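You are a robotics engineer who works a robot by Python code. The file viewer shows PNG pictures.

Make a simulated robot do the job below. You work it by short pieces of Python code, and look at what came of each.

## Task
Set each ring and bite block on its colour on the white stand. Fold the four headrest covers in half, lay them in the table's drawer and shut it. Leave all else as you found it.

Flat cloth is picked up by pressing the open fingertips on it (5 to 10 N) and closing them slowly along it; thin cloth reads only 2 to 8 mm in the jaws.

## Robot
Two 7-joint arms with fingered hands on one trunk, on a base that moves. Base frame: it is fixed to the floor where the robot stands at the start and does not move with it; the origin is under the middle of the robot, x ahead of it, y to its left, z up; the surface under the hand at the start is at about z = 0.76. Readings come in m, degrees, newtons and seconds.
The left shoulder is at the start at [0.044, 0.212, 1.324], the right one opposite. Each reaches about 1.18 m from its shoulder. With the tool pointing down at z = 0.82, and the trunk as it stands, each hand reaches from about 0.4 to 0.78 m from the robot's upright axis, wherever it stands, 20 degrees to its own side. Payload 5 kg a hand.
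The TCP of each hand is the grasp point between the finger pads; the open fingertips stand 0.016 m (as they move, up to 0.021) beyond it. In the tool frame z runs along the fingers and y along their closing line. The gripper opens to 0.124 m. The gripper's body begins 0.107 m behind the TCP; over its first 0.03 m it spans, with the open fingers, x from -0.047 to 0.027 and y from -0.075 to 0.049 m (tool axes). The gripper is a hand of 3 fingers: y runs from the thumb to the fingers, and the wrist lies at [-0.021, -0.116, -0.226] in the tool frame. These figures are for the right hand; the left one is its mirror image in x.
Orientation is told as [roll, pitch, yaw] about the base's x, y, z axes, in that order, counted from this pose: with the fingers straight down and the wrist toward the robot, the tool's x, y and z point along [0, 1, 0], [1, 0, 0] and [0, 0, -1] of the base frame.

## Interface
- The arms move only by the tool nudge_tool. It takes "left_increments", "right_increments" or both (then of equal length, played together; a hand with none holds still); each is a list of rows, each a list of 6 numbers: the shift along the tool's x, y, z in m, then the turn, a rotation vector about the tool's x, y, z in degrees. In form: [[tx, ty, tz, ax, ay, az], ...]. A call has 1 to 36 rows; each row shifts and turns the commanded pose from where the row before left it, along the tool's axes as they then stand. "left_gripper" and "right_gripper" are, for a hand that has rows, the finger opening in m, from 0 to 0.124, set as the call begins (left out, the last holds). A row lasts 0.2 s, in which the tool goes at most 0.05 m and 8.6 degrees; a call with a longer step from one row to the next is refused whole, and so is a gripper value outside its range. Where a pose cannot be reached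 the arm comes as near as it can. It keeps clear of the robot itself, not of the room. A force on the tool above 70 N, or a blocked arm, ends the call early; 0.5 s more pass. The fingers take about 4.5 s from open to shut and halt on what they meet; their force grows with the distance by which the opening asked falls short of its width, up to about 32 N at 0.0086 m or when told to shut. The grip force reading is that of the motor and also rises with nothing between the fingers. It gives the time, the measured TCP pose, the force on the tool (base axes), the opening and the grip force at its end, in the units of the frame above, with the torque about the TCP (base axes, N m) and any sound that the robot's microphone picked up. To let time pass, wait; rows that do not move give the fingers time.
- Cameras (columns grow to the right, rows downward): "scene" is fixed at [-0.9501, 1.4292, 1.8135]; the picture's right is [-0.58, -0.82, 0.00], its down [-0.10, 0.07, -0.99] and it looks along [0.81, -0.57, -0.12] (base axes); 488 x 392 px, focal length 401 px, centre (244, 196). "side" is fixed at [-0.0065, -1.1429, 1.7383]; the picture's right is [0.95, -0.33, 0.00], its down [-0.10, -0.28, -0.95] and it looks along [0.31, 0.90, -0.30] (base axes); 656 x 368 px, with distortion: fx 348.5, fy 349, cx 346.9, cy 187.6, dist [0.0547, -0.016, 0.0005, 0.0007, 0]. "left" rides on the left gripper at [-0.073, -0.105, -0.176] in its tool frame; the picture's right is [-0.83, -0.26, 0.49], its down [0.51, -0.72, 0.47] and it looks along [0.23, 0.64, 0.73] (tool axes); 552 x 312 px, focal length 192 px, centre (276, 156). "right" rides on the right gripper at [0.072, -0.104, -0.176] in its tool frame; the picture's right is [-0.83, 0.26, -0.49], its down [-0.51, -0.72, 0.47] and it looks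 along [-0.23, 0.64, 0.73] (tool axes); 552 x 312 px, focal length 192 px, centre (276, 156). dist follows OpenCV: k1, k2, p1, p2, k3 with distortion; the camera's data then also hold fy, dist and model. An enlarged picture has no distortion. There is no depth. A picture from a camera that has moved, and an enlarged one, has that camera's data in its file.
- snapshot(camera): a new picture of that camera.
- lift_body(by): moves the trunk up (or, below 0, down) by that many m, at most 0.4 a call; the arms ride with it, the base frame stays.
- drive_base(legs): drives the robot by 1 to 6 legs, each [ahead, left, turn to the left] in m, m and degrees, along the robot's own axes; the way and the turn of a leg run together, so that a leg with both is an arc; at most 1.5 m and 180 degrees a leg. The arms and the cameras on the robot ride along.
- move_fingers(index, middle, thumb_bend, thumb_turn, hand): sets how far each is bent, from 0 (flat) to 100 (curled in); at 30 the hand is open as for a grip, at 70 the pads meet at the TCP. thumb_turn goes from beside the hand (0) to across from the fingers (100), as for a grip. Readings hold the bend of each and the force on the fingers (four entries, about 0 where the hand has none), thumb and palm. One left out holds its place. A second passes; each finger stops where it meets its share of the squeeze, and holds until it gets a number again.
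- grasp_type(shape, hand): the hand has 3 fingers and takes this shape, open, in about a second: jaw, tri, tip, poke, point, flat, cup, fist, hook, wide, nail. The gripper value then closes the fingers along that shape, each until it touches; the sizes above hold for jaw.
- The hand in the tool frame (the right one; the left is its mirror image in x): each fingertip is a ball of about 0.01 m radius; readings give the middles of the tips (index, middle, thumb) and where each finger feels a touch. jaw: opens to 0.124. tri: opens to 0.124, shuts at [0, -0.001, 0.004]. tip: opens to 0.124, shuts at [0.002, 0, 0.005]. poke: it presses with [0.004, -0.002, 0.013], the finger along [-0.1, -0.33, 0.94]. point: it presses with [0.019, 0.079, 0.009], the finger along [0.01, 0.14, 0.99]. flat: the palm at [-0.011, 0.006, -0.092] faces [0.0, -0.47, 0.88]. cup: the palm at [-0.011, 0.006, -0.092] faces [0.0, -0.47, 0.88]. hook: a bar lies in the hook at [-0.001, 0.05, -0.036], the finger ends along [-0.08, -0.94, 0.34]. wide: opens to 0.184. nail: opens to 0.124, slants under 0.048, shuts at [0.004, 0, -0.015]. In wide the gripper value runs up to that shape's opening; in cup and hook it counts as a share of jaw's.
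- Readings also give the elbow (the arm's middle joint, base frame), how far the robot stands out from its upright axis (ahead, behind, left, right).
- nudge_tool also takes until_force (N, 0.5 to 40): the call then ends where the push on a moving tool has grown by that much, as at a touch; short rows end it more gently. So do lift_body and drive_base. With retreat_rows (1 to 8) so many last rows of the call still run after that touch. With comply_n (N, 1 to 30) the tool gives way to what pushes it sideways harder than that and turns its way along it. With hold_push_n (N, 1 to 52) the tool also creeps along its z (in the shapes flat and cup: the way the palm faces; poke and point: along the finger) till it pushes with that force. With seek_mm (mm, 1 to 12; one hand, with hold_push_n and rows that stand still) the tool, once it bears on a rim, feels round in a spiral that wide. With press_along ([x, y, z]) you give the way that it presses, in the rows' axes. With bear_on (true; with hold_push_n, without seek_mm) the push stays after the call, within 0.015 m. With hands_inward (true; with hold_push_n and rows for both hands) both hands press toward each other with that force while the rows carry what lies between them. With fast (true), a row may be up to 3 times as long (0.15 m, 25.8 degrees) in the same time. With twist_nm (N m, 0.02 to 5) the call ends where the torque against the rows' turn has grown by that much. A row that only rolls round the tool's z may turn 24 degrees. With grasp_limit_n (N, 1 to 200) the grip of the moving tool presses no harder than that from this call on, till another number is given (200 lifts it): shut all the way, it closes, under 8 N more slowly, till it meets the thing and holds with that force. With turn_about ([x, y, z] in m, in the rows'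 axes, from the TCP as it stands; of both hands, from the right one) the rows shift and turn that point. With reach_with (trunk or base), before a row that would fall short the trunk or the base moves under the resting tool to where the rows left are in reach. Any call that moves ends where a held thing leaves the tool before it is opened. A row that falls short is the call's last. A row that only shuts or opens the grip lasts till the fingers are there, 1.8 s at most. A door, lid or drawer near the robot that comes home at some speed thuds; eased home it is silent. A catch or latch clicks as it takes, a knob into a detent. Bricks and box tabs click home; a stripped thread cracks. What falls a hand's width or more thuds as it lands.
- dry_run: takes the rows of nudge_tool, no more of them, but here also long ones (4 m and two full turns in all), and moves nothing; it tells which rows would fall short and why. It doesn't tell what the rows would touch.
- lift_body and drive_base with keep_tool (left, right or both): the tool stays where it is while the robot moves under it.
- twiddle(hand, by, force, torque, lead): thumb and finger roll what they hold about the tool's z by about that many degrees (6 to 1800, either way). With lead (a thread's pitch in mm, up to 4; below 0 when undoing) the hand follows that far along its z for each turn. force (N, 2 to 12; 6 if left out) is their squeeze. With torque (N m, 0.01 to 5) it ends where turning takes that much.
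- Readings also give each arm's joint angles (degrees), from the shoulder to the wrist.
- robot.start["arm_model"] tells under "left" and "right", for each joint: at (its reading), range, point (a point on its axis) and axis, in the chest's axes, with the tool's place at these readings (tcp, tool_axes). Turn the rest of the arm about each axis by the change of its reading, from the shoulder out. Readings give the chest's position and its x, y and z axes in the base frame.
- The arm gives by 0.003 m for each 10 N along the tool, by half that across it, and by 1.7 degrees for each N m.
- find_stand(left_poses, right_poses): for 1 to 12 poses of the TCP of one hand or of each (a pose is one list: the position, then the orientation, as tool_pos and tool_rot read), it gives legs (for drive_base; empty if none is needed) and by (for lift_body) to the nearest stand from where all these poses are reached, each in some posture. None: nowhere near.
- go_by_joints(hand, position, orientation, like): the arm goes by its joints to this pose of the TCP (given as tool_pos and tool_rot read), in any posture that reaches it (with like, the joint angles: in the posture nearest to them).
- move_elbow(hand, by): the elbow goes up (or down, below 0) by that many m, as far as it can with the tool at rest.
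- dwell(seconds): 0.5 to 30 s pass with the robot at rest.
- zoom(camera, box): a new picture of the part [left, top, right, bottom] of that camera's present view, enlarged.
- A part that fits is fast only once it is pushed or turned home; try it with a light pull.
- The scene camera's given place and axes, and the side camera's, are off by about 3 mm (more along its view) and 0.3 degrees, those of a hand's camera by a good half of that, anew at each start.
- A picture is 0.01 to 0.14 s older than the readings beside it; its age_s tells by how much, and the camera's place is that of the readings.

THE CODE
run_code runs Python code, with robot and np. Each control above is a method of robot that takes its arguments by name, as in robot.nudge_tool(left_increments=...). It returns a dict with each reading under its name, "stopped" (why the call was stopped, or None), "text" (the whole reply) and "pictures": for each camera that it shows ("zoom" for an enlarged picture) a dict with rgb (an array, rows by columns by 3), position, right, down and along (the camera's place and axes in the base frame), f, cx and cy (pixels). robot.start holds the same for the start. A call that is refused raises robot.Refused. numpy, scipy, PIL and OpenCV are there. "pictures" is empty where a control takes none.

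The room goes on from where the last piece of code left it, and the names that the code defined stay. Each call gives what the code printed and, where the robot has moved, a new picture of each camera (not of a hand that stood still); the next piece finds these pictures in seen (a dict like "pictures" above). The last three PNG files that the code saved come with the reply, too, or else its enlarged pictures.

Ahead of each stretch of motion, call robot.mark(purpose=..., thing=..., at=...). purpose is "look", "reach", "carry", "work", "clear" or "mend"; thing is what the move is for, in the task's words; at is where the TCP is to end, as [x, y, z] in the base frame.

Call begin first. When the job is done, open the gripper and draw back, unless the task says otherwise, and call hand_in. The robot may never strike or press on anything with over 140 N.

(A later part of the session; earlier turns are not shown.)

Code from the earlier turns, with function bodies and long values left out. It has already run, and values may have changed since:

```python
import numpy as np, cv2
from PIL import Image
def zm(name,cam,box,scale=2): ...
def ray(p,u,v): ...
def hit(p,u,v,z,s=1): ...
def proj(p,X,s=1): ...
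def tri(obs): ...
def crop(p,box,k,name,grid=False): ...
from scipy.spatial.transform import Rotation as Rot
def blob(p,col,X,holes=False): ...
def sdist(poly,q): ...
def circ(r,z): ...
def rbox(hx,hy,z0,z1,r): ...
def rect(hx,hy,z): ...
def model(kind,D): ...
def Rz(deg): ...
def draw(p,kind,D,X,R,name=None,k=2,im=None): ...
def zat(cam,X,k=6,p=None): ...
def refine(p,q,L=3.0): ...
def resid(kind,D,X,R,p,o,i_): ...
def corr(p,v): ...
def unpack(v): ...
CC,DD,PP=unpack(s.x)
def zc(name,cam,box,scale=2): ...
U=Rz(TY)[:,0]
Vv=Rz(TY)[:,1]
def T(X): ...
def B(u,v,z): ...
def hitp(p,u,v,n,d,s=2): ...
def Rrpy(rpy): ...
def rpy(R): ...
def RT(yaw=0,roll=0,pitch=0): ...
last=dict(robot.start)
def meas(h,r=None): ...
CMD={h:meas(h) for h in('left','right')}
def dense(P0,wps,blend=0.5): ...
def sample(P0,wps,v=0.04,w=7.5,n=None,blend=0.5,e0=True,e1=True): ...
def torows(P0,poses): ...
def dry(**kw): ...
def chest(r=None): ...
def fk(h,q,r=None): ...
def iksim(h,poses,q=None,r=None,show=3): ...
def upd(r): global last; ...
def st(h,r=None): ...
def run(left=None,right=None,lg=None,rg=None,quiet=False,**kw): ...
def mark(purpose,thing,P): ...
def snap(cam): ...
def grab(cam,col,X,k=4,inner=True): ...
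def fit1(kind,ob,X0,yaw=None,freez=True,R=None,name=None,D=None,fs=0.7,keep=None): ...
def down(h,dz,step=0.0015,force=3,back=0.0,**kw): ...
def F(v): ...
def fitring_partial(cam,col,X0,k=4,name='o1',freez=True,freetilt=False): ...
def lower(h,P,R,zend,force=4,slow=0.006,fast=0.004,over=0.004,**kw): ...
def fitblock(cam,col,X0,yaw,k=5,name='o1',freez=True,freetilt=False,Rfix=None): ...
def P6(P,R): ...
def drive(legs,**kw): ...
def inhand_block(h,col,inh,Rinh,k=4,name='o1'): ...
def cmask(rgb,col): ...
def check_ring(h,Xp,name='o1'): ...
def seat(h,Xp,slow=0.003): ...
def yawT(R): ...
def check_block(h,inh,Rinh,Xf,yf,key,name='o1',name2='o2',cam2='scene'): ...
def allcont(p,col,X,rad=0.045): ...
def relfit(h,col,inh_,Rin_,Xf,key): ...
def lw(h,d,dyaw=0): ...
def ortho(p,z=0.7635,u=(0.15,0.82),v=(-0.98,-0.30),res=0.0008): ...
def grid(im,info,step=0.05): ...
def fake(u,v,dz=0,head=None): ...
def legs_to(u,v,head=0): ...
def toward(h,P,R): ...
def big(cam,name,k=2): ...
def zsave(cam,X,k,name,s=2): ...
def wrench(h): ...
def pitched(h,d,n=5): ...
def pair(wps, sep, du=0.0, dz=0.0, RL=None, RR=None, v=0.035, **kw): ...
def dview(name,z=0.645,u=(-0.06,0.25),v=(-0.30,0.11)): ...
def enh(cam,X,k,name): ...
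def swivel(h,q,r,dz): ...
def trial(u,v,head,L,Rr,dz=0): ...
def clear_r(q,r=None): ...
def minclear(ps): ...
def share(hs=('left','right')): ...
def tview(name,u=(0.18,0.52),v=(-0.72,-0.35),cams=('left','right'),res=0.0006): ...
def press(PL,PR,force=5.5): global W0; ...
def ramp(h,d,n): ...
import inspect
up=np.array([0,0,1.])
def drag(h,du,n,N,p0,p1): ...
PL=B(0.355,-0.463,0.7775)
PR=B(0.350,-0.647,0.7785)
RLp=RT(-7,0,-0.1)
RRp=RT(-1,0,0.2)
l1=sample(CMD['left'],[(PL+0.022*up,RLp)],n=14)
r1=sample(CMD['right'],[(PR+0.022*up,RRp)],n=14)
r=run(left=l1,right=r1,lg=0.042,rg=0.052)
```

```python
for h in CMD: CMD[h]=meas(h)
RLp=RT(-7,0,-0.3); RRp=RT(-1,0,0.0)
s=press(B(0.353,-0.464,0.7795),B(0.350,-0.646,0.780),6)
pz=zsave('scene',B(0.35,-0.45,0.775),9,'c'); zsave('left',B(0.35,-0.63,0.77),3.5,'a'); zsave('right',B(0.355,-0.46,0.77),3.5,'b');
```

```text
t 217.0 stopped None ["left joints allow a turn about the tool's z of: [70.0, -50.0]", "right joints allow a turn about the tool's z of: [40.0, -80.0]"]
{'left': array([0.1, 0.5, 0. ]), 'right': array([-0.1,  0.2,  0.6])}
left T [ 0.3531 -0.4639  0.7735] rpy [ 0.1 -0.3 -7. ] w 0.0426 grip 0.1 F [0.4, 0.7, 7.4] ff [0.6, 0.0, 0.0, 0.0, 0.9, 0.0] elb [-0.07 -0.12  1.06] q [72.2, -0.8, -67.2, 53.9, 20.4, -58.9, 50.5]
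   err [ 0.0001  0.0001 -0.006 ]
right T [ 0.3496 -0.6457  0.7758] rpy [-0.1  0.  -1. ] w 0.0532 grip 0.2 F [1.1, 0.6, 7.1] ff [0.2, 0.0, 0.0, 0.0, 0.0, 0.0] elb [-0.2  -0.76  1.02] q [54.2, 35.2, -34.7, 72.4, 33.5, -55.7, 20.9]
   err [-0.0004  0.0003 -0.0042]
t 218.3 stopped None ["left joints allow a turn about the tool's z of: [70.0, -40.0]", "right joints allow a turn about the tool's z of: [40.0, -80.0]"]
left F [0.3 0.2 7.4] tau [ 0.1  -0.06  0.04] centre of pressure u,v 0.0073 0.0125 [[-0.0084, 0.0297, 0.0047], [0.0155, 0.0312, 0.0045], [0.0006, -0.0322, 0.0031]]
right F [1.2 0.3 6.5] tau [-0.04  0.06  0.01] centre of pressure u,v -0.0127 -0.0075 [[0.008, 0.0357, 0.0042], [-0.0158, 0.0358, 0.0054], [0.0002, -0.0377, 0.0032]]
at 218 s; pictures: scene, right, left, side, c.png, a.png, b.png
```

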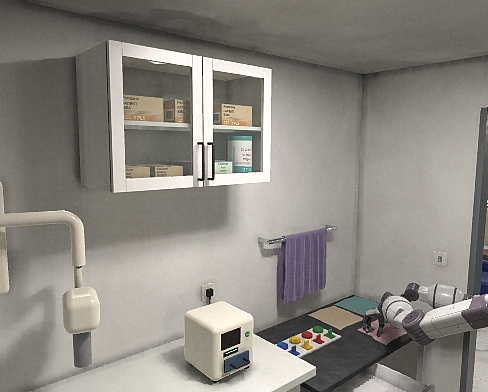

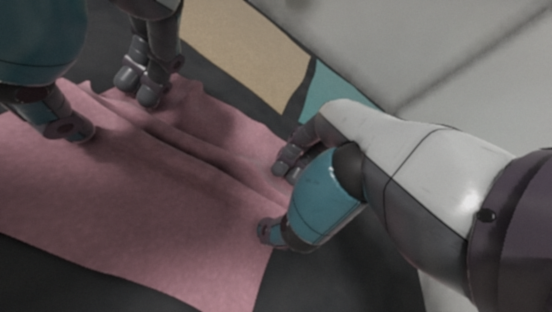

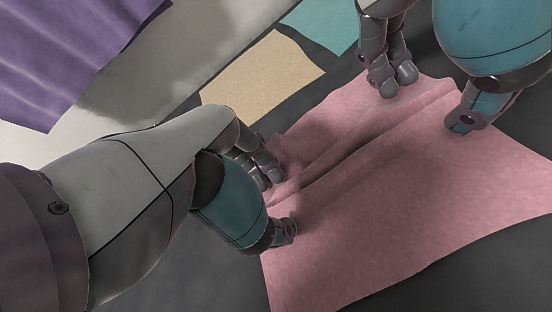

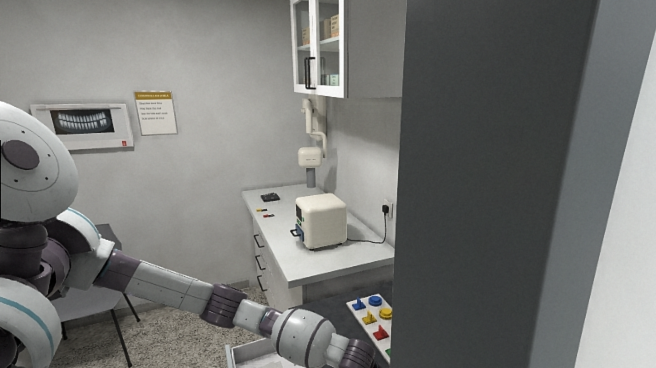

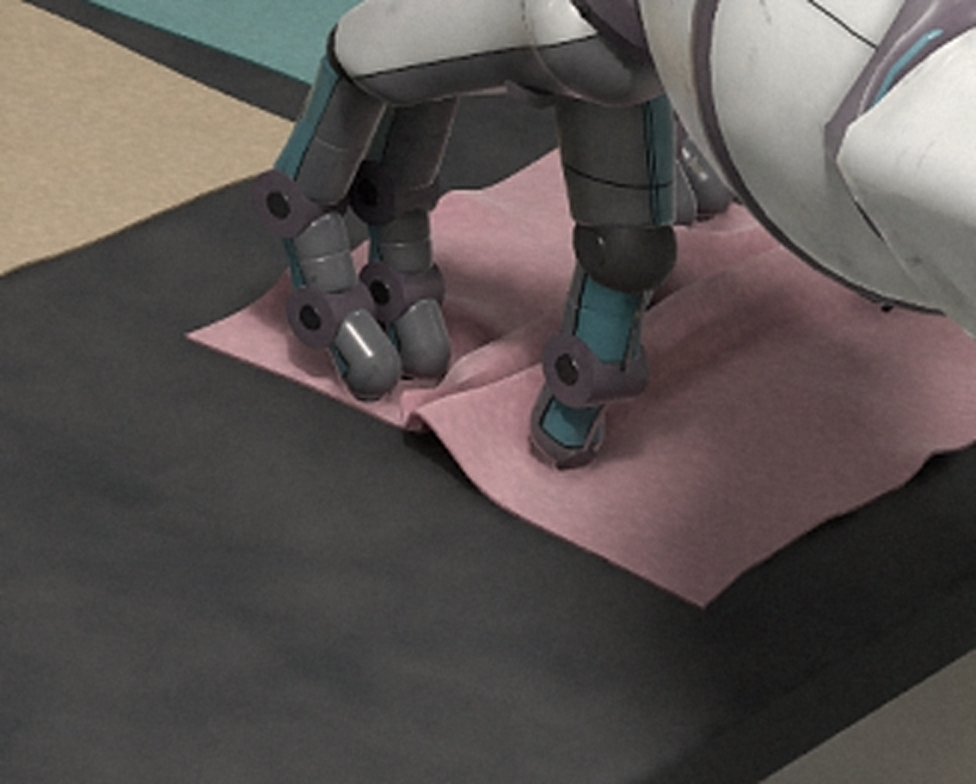

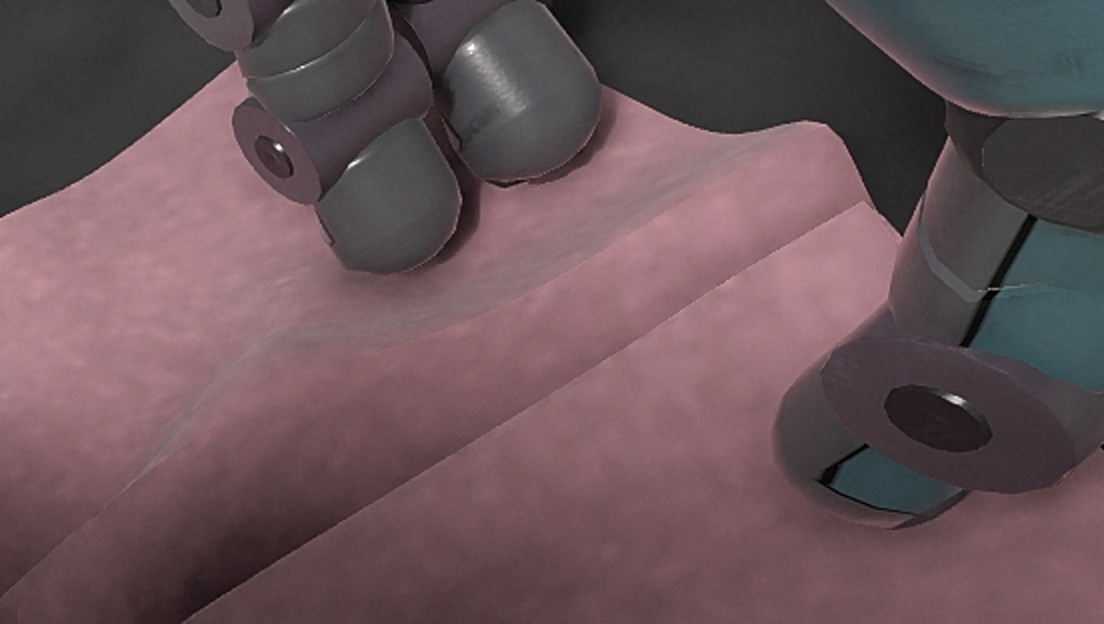

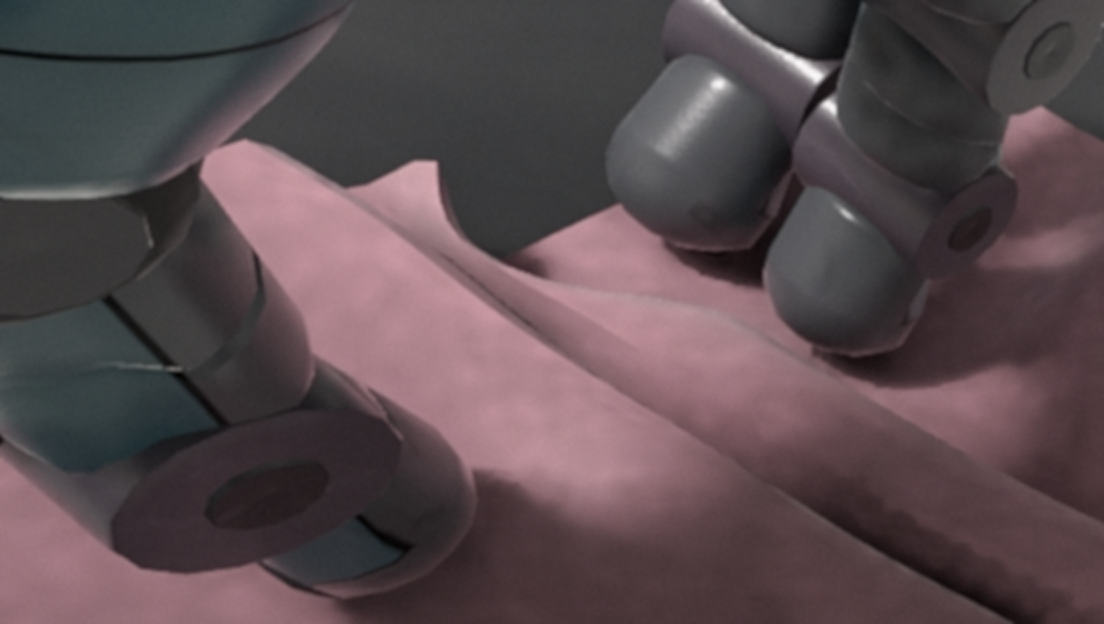

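```python
mark('work','pink headrest cover',(CMD['left'][0]))
r=run(left=[CMD['left']]*8,right=[CMD['right']]*8,lg=0.018,rg=0.018,hold_push_n=5)
share()
pz=zsave('scene',B(0.35,-0.45,0.775),9,'c'); zsave('left',B(0.35,-0.63,0.775),3.0,'a'); zsave('right',B(0.355,-0.46,0.775),3.0,'b');
```

```text
left T [ 0.3529 -0.4638  0.7731] rpy [ 0.1 -0.1 -7. ] w 0.008 grip 0.7 F [0.4, -0.2, 4.5] ff [0.0, 0.0, 0.0, 0.0, 3.2, 0.0] elb [-0.07 -0.12  1.06] q [72.1, -0.8, -67.0, 54.0, 20.4, -59.1, 50.4]
   err [-0.0002  0.0001 -0.0004]
right T [ 0.35   -0.6455  0.7752] rpy [-0.1 -0.1 -1. ] w 0.0084 grip 0.5 F [0.8, 0.8, 5.0] ff [0.1, 0.1, 0.0, 0.1, 0.1, 0.0] elb [-0.2  -0.76  1.02] q [54.2, 35.2, -34.7, 72.4, 33.5, -55.7, 20.9]
   err [ 0.0004  0.0003 -0.0006]
t 221.6 stopped None ["left joints allow a turn about the tool's z of: [70.0, -40.0]", "right joints allow a turn about the tool's z of: [40.0, -80.0]"]
left F [ 0.2 -0.7  4.5] tau [ 0.14 -0.01  0.08] centre of pressure u,v 0.002 0.0334 [[-0.008, 0.0106, 0.0038], [0.0155, 0.0125, 0.0053], [-0.0006, -0.0142, 0.0032]]
right F [1.  0.5 4.4] tau [ 0.06 -0.01  0.04] centre of pressure u,v -0.002 0.0118 [[0.0077, 0.0117, 0.0041], [-0.0152, 0.0115, 0.0042], [0.0013, -0.0125, 0.0029]]
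at 222 s; pictures: scene, right, left, side, c.png, a.png, b.png
```

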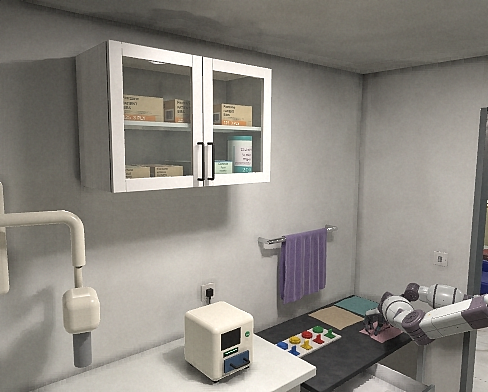

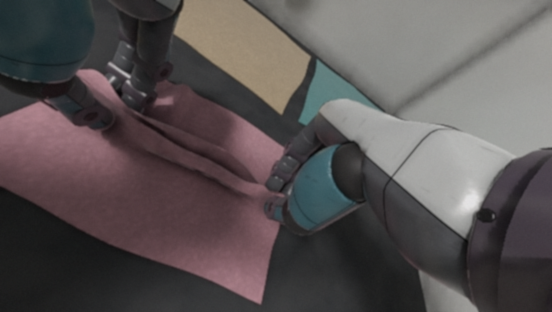

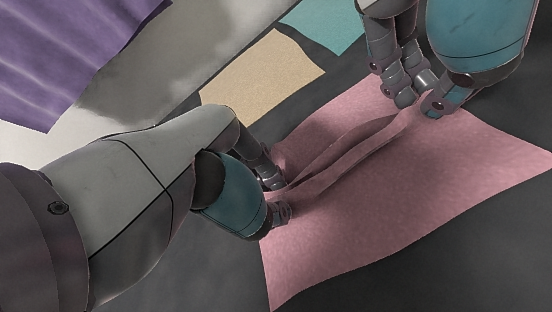

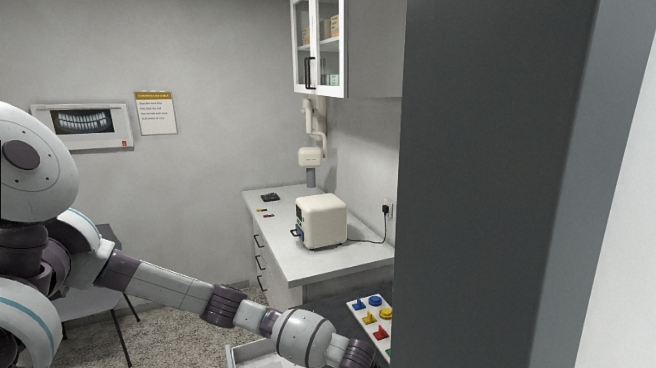

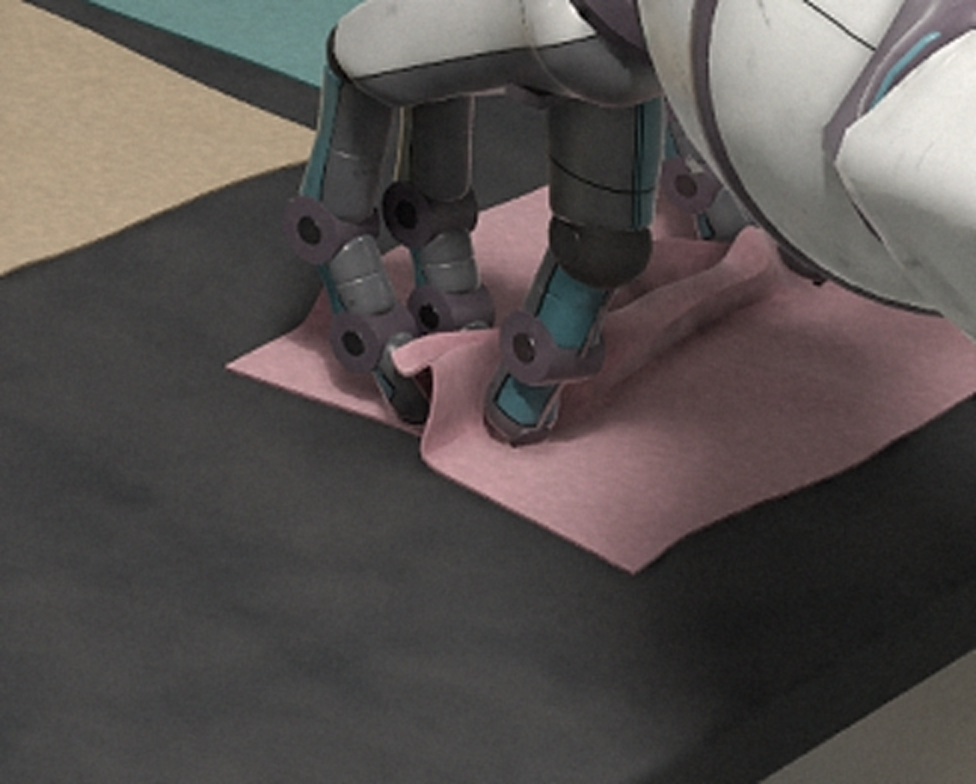

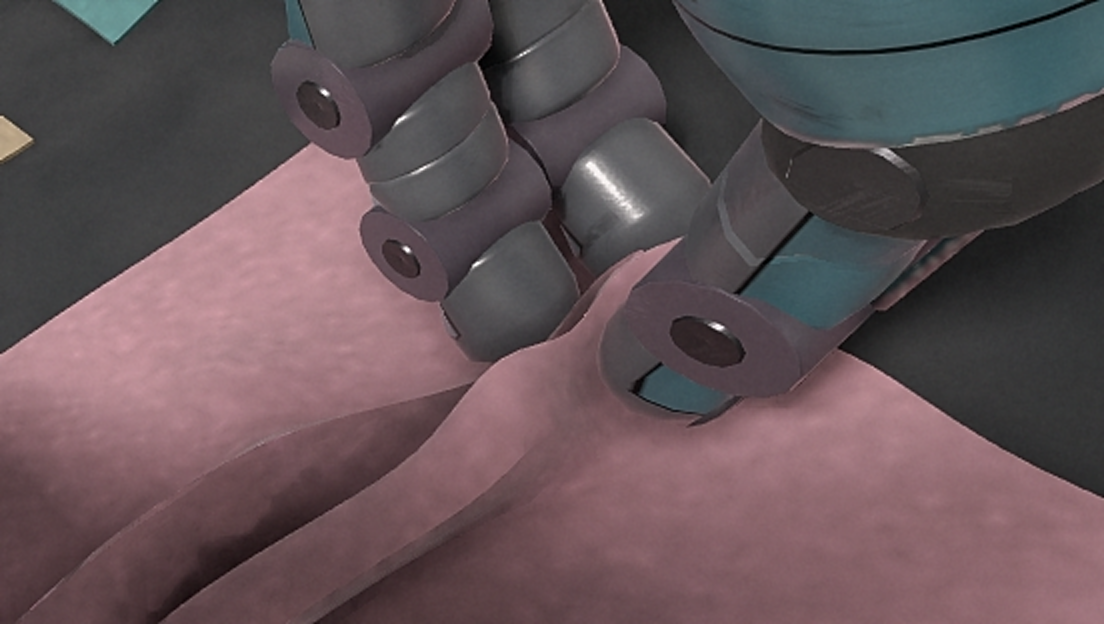

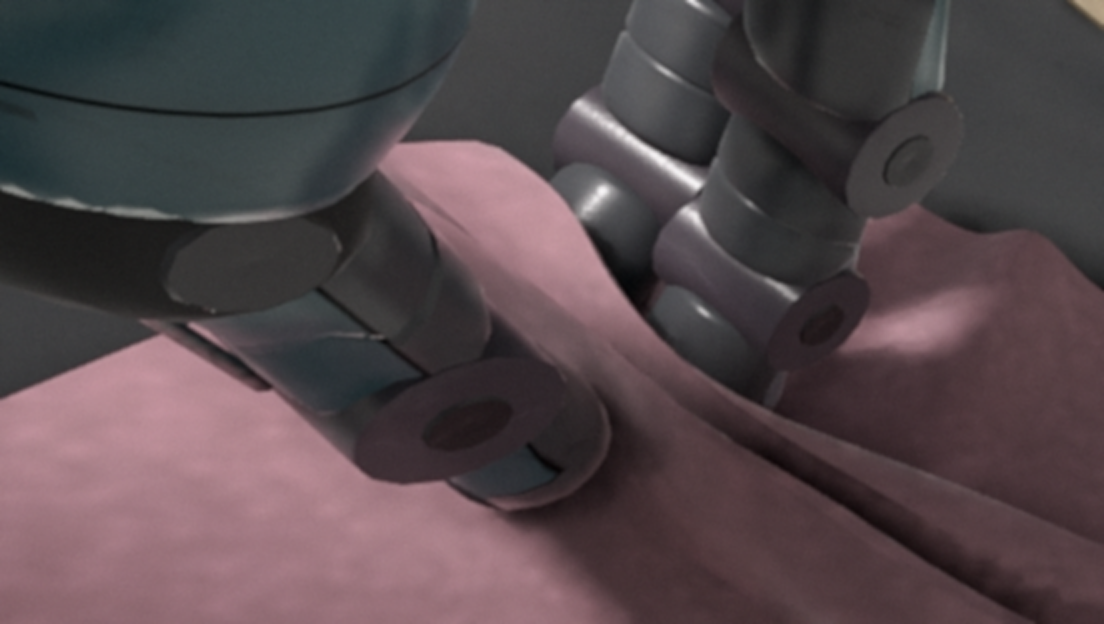

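```python
r=run(left=[CMD['left']]*5,right=[CMD['right']]*5,lg=0.0,rg=0.0,hold_push_n=3.5,grasp_limit_n=10)
share(); print(r['left_bend'],r['right_bend'],r.get('left_touch'),r.get('right_touch'))
pz=zsave('scene',B(0.35,-0.45,0.775),9,'c'); zsave('left',B(0.35,-0.63,0.775),3.0,'a'); zsave('right',B(0.355,-0.46,0.775),3.0,'b');
```

```text
left T [ 0.3528 -0.4637  0.7732] rpy [ 0.2 -0.2 -6.9] w 0.0057 grip 10.2 F [0.8, 0.1, 4.2] ff [0.0, 0.0, 0.1, 0.0, 0.4, 0.0] elb [-0.07 -0.12  1.06] q [72.1, -0.7, -67.1, 54.1, 20.3, -59.1, 50.5]
   err [-0.0001  0.0001  0.0001]
right T [ 0.3495 -0.6458  0.7748] rpy [-0.1  0.  -1. ] w 0.0049 grip 10.2 F [0.4, 0.4, 4.0] ff [0.5, 0.0, 0.0, 0.1, 0.1, 0.0] elb [-0.2  -0.76  1.02] q [54.2, 35.2, -34.7, 72.4, 33.4, -55.7, 20.9]
   err [-0.0005 -0.0004 -0.0004]
t 223.0 stopped None ["left joints allow a turn about the tool's z of: [70.0, -40.0]", "right joints allow a turn about the tool's z of: [40.0, -80.0]"]
left F [ 0.7 -0.5  4.2] tau [ 0.11 -0.02  0.08] centre of pressure u,v 0.0024 0.0275 [[-0.0091, 0.008, 0.0042], [0.015, 0.0101, 0.0031], [-0.0003, -0.0124, 0.0037]]
right F [0.5 0.2 3.4] tau [-0.    0.07  0.  ] centre of pressure u,v -0.023 -0.0017 [[0.0087, 0.0098, 0.004], [-0.0162, 0.0084, 0.0039], [0.0003, -0.0113, 0.0026]]
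[70.0, 70.0, 68.0, 100.0] [70.0, 71.0, 68.0, 100.0] [None, None, [-0.0056, -0.0158, 0.0157]] [[0.0132, 0.0099, 0.015], None, None]
at 223 s; pictures: scene, right, side, c.png, a.png, b.png
```

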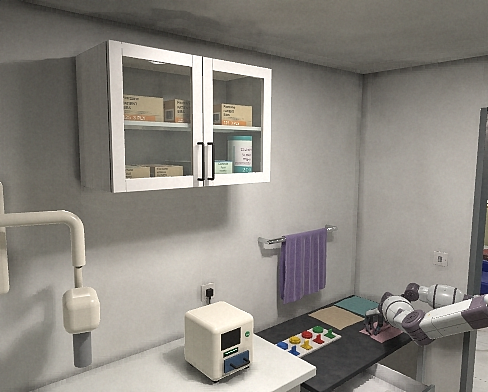

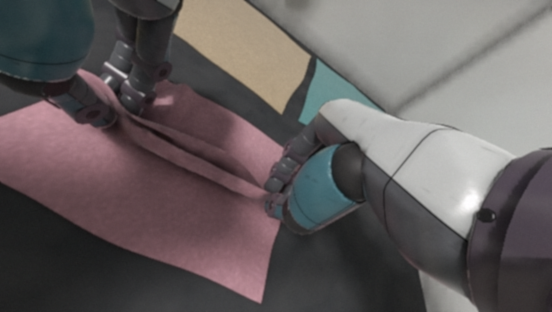

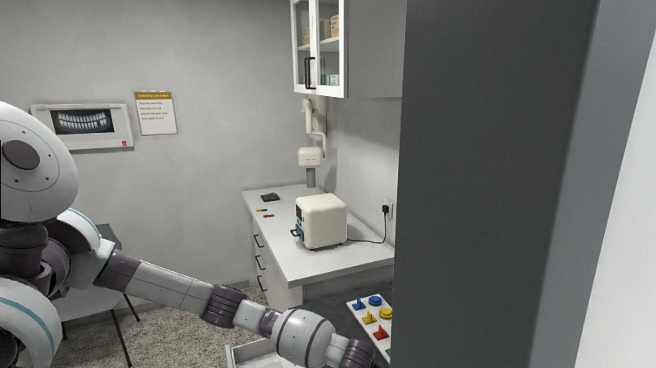

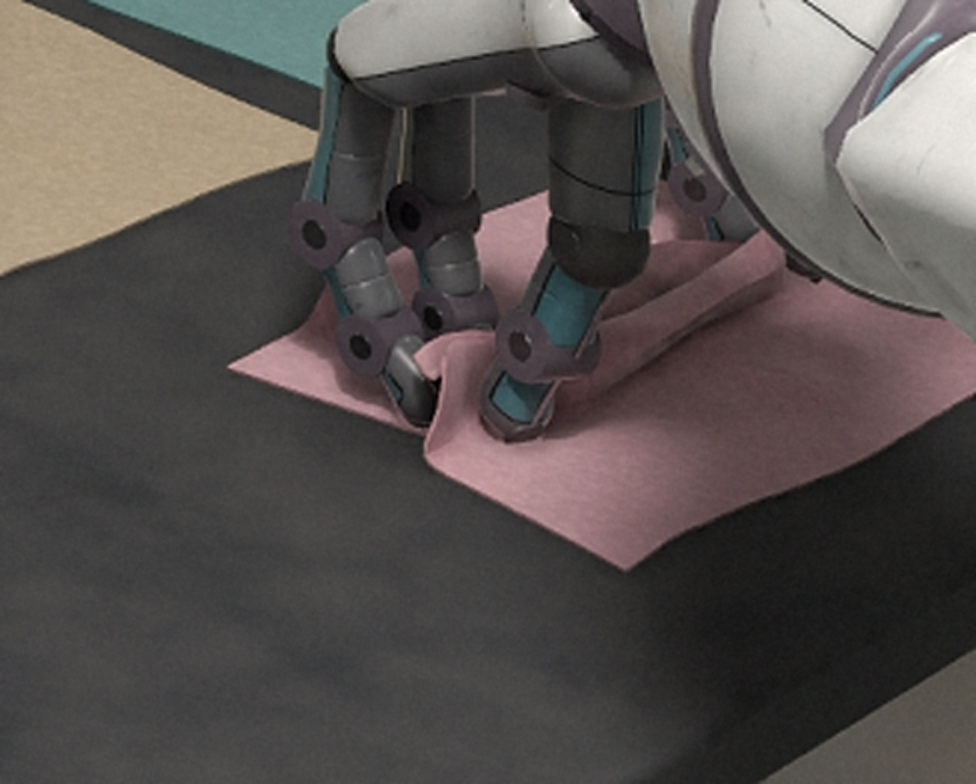

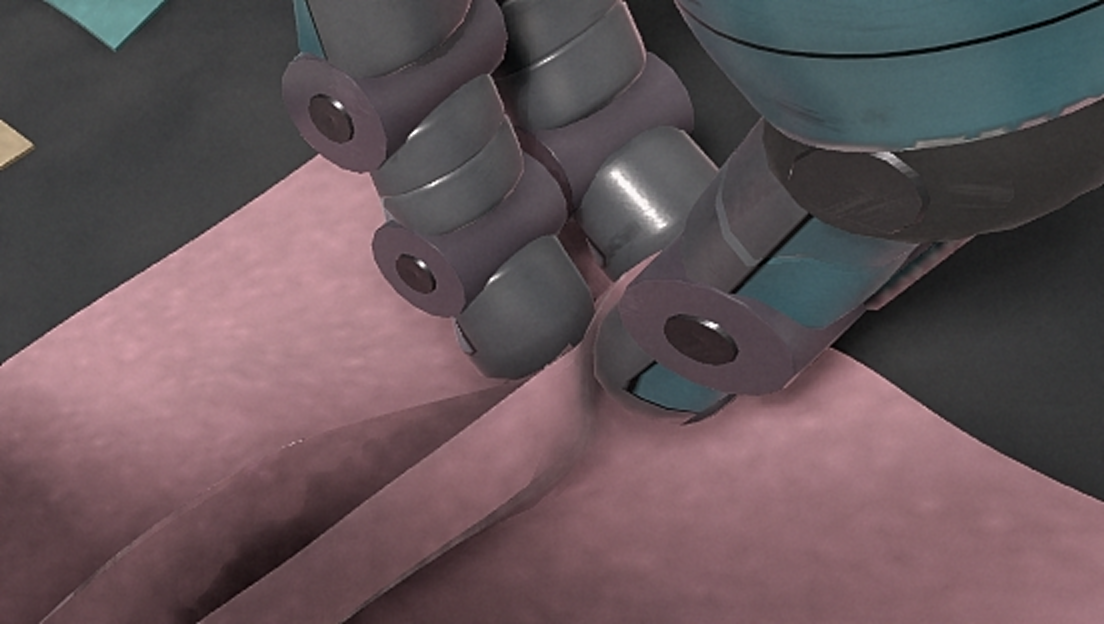

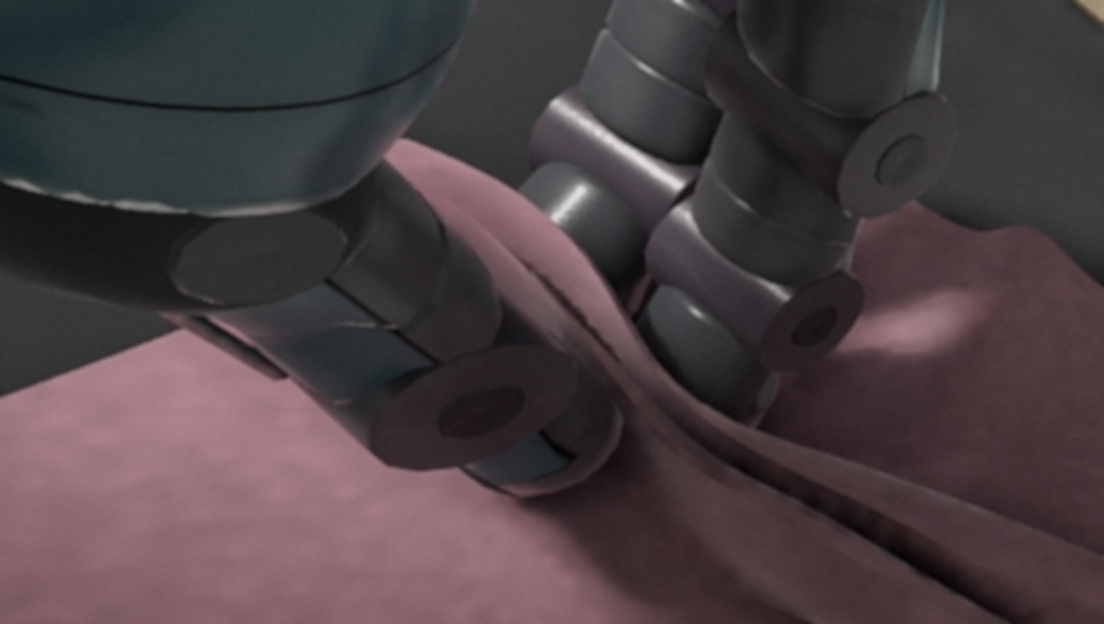

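```python
mark('work','pink headrest cover',B(0.33,-0.555,0.92))
def liftrows(h,dz,n,dv=0.0,du=0.0):
    p,R=CMD[h]; return sample(CMD[h],[(p+up*dz+Vv*dv+U*du,R)],n=n,e1=False)
r=run(left=liftrows('left',0.036,8,-0.001),right=liftrows('right',0.036,8,0.001))
print(r['left_bend'],r['right_bend'],r['left_fingertips'],r['right_fingertips'])
pz=zsave('scene',B(0.35,-0.45,0.79),8,'c'); zsave('left',B(0.35,-0.63,0.79),2.0,'a'); zsave('right',B(0.355,-0.46,0.79),2.0,'b');
```

```text
left T [ 0.3529 -0.4642  0.8065] rpy [ 0.2 -0.1 -6.9] w 0.0053 grip 9.8 F [-0.1, 0.1, -0.5] ff [0.1, 0.0, 0.0, 0.0, 0.0, 0.0] elb [-0.06 -0.11  1.06] q [73.1, 0.3, -65.8, 58.0, 21.0, -63.0, 50.0]
   err [ 0.0001  0.0005 -0.0027]
right T [ 0.35   -0.6451  0.809 ] rpy [-0.2  0.  -1. ] w 0.0027 grip 10.3 F [-0.1, -0.1, -0.4] ff [0.1, 0.0, 0.0, 0.0, 0.0, 0.0] elb [-0.2  -0.77  1.03] q [55.1, 36.3, -33.9, 75.7, 34.1, -59.3, 21.4]
   err [ 0.0005 -0.0002 -0.0018]
t 225.1 stopped None ["left joints allow a turn about the tool's z of: [80.0, -40.0]", "right joints allow a turn about the tool's z of: [40.0, -90.0]"]
[70.0, 70.0, 68.0, 100.0] [70.0, 71.0, 69.0, 100.0] [[-0.0091, 0.008, 0.0042], [0.015, 0.0101, 0.0031], [-0.0003, -0.0124, 0.0037]] [[0.0079, 0.0092, 0.0043], [-0.0167, 0.0076, 0.0045], [-0.0006, -0.0104, 0.0015]]
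at 225 s; pictures: scene, right, left, side, c.png, a.png, b.png
```

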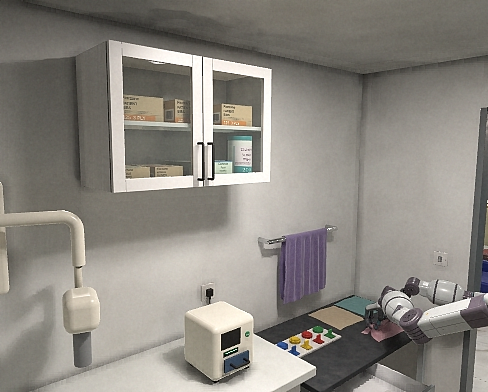

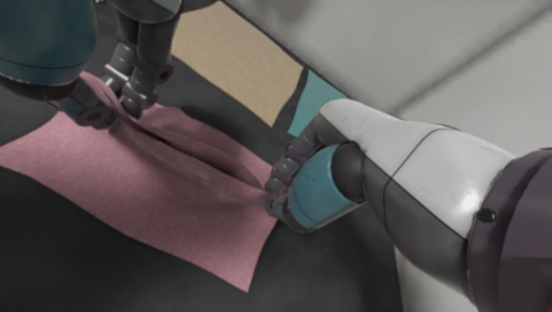

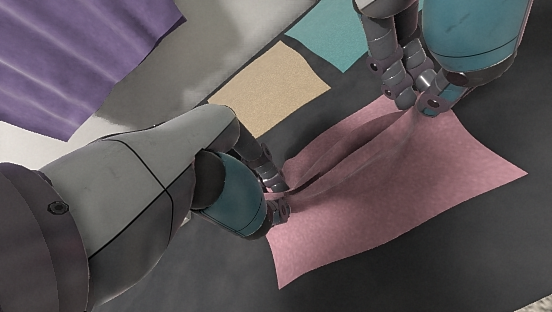

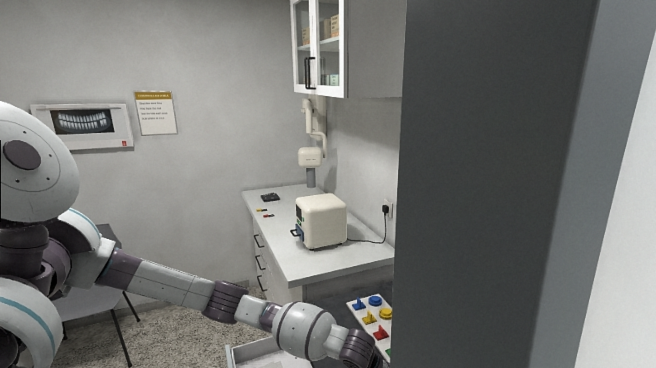

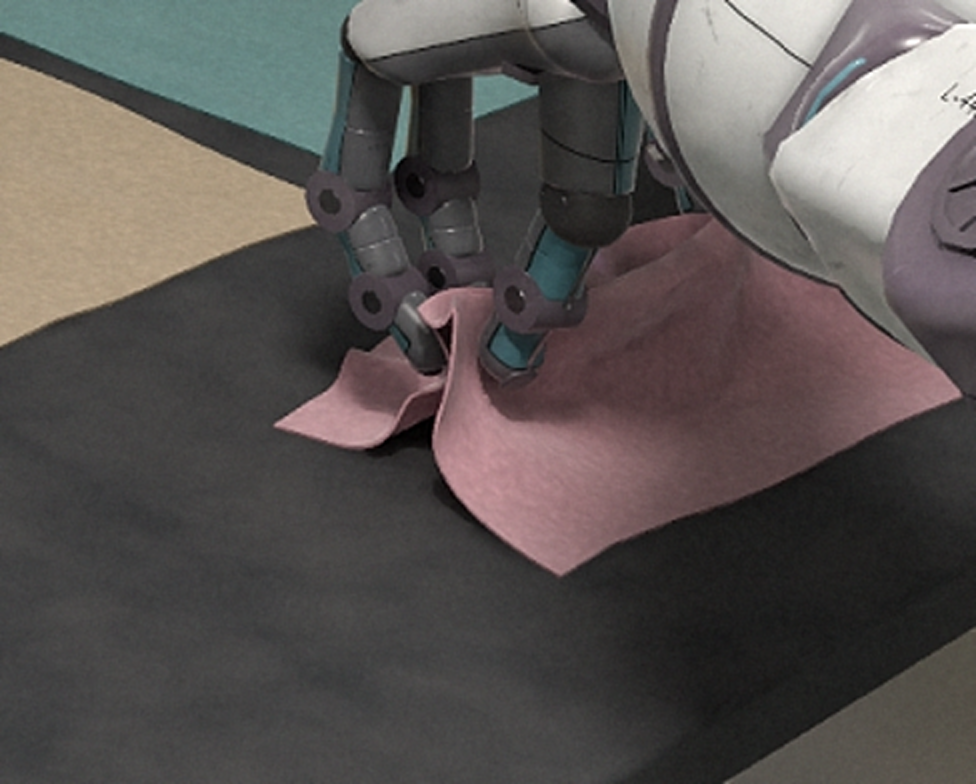

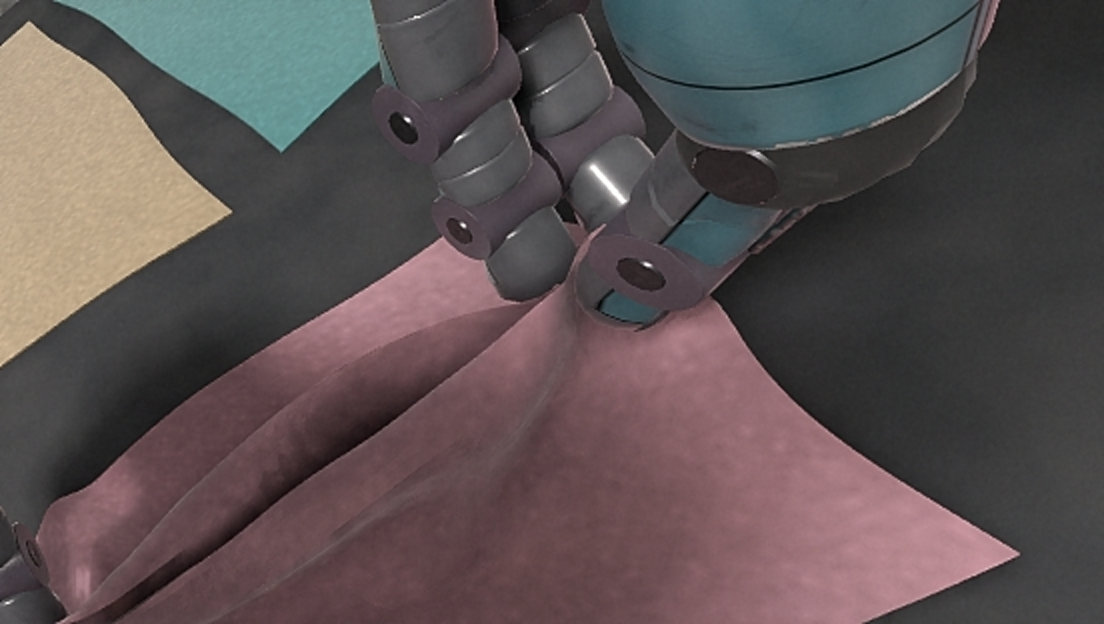

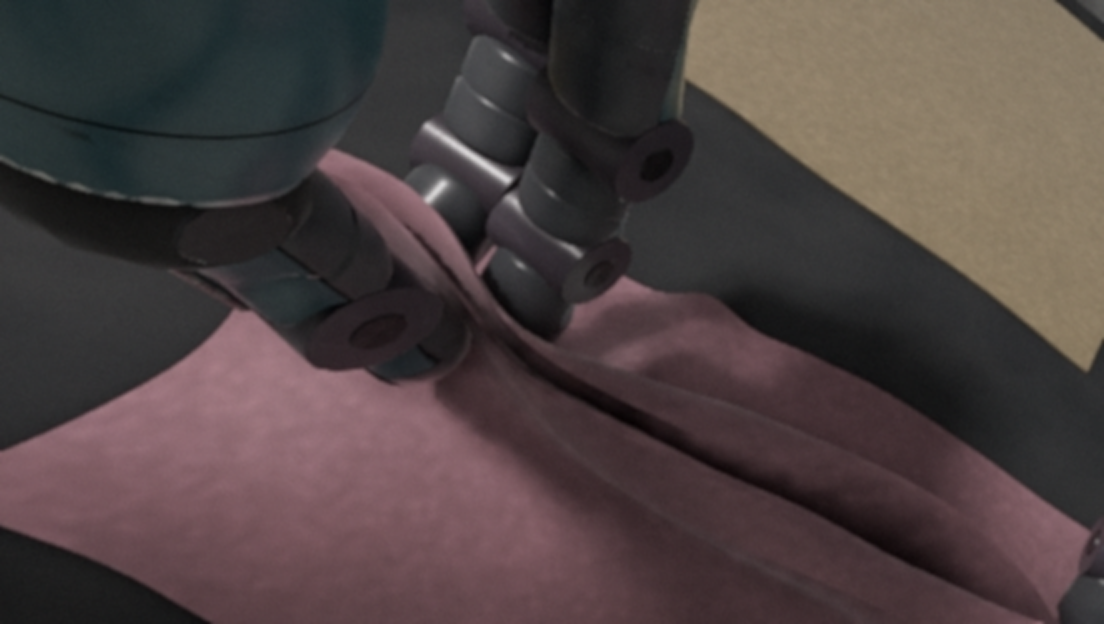

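```python
for h in CMD: CMD[h]=meas(h)
RLc,RRc=CMD['left'][1],CMD['right'][1]
d=T(CMD['left'][0])-T(CMD['right'][0]); print(d)
pp=pair([(0.35,-0.555,0.87),(0.335,-0.535,0.915)],d[1],du=d[0],dz=0.0,RL=RLc,RR=RRc,v=0.016)
r=run(**pp)
pz=zsave('scene',B(0.335,-0.48,0.84),6,'c'); L=snap('left');R_=snap('right')
Image.fromarray(np.vstack([cv2.resize(L['rgb'],None,fx=2,fy=2,interpolation=cv2.INTER_CUBIC),cv2.resize(R_['rgb'],None,fx=2,fy=2,interpolation=cv2.INTER_CUBIC)])).save('b.png')
```

```text
[ 0.0029  0.1809 -0.0025]
left T [ 0.3369 -0.4449  0.9145] rpy [ 0.1 -0.1 -6.9] w 0.0053 grip 10.1 F [-0.1, 0.1, -0.4] ff [0.0, 0.1, 0.0, 0.0, 0.1, 0.1] elb [-0.05 -0.07  1.09] q [76.2, 5.4, -62.9, 72.3, 24.4, -75.0, 49.7]
   err [ 0.0004 -0.0003 -0.0005]
right T [ 0.3339 -0.626   0.9144] rpy [-0.2  0.  -1. ] w 0.0027 grip 9.9 F [-0.5, 0.7, -0.1] ff [0.0, 0.0, 0.0, 0.1, 0.1, 0.1] elb [-0.19 -0.79  1.05] q [57.7, 39.1, -32.0, 86.8, 35.5, -70.9, 24.9]
   err [ 0.0004 -0.0006 -0.0006]
t 227.6 stopped None ["left joints allow a turn about the tool's z of: [100.0, -40.0]", "right joints allow a turn about the tool's z of: [40.0, -120.0]"]
at 228 s; pictures: scene, right, left, side, c.png, b.png
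```

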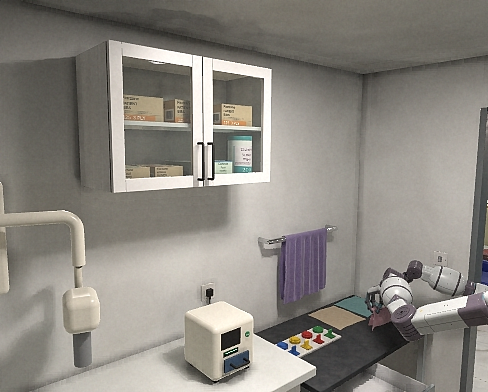

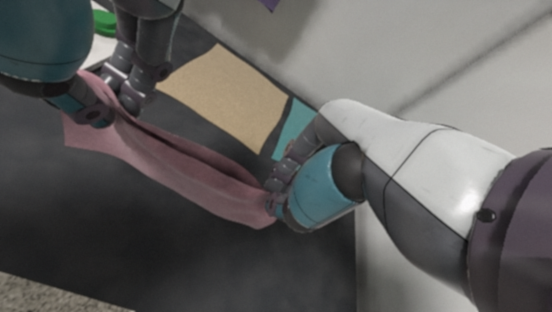

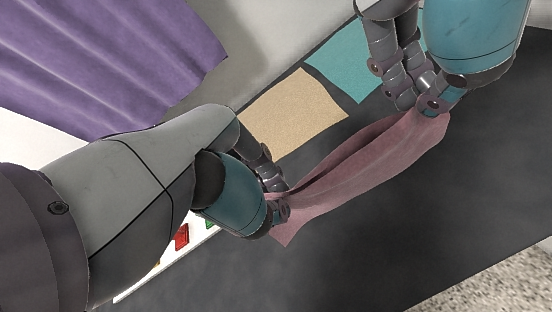

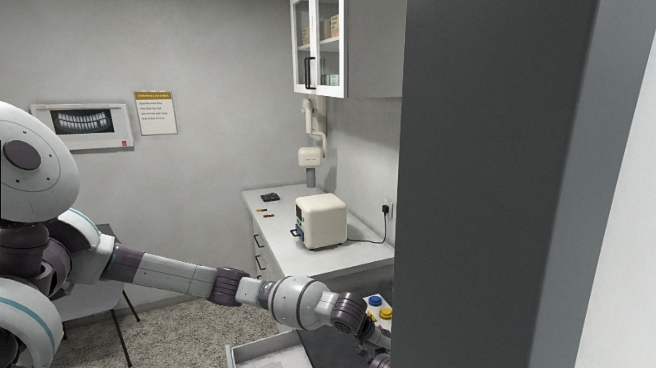

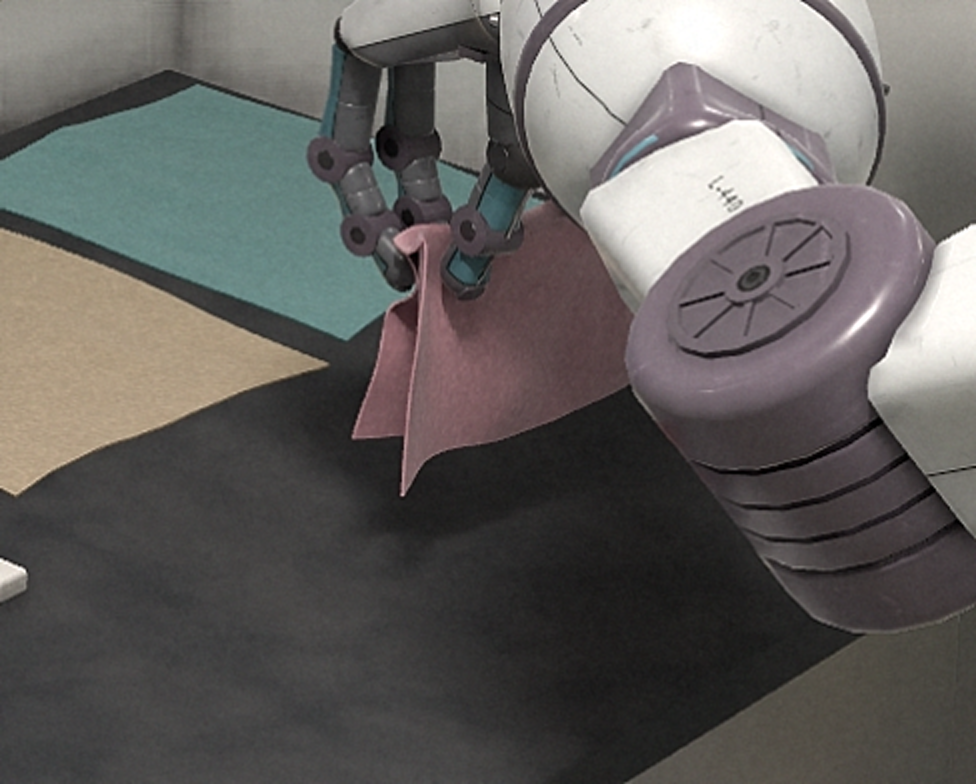

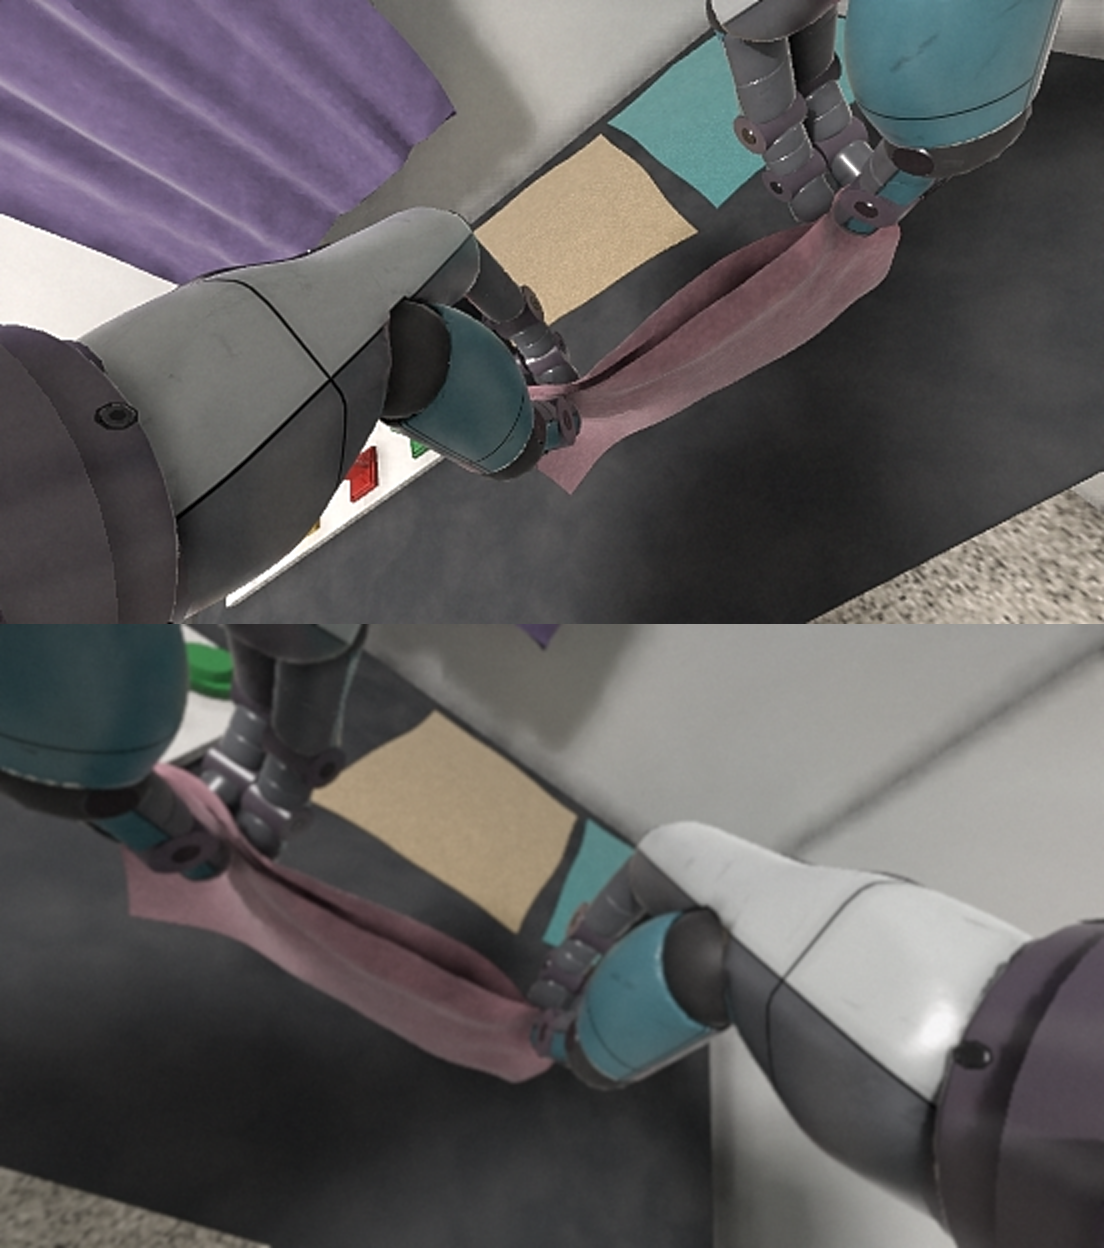

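```python
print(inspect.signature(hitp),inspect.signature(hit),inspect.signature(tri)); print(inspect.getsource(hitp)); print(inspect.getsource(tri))
pc=corr(pz,CC['scene'])
def ray(p,px,s=2):
    x,y=(px[0]+.5)/s-.5,(px[1]+.5)/s-.5
    d=np.array(p['along'])+np.array(p['right'])*(x-p['cx'])/p['f']+np.array(p['down'])*(y-p['cy'])/p['f']
    return T(np.array(p['position'])),T(d)
def onv(p,px,v,s=2):
    o,d=ray(p,px,s); return (o+d*(v-o[1])/d[1]).round(3)
def tri2(a,b):
    (o1,d1),(o2,d2)=a,b; t=np.linalg.lstsq(np.c_[d1,-d2],o2-o1,rcond=None)[0]; return ((o1+d1*t[0]+o2+d2*t[1])/2).round(3),np.linalg.norm(o1+d1*t[0]-o2-d2*t[1]).round(4)
print(tri2(ray(pc,(403,495)),ray(L,(570,493))), tri2(ray(R_,(129,913-624)),ray(L,(570,493))))
for v_ in(-0.41,-0.43): print(onv(pc,(353,437),v_),onv(pc,(420,228),v_))
print(tri2(ray(L,(888,272)),ray(R_,(518,1081-624))))
```

```text
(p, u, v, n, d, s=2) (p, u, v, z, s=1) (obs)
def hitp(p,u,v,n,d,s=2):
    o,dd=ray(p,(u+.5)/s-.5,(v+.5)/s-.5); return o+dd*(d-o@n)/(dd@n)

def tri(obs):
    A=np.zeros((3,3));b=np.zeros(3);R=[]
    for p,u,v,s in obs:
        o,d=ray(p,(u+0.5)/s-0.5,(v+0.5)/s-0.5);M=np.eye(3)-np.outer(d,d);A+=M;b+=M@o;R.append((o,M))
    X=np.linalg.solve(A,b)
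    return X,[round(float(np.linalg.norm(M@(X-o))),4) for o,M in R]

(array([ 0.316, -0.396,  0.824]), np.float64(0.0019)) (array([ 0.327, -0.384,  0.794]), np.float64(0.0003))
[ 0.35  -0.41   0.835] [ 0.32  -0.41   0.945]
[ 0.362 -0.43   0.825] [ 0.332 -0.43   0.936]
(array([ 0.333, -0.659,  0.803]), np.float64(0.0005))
at 228 s; pictures: none, as the robot has not moved
```

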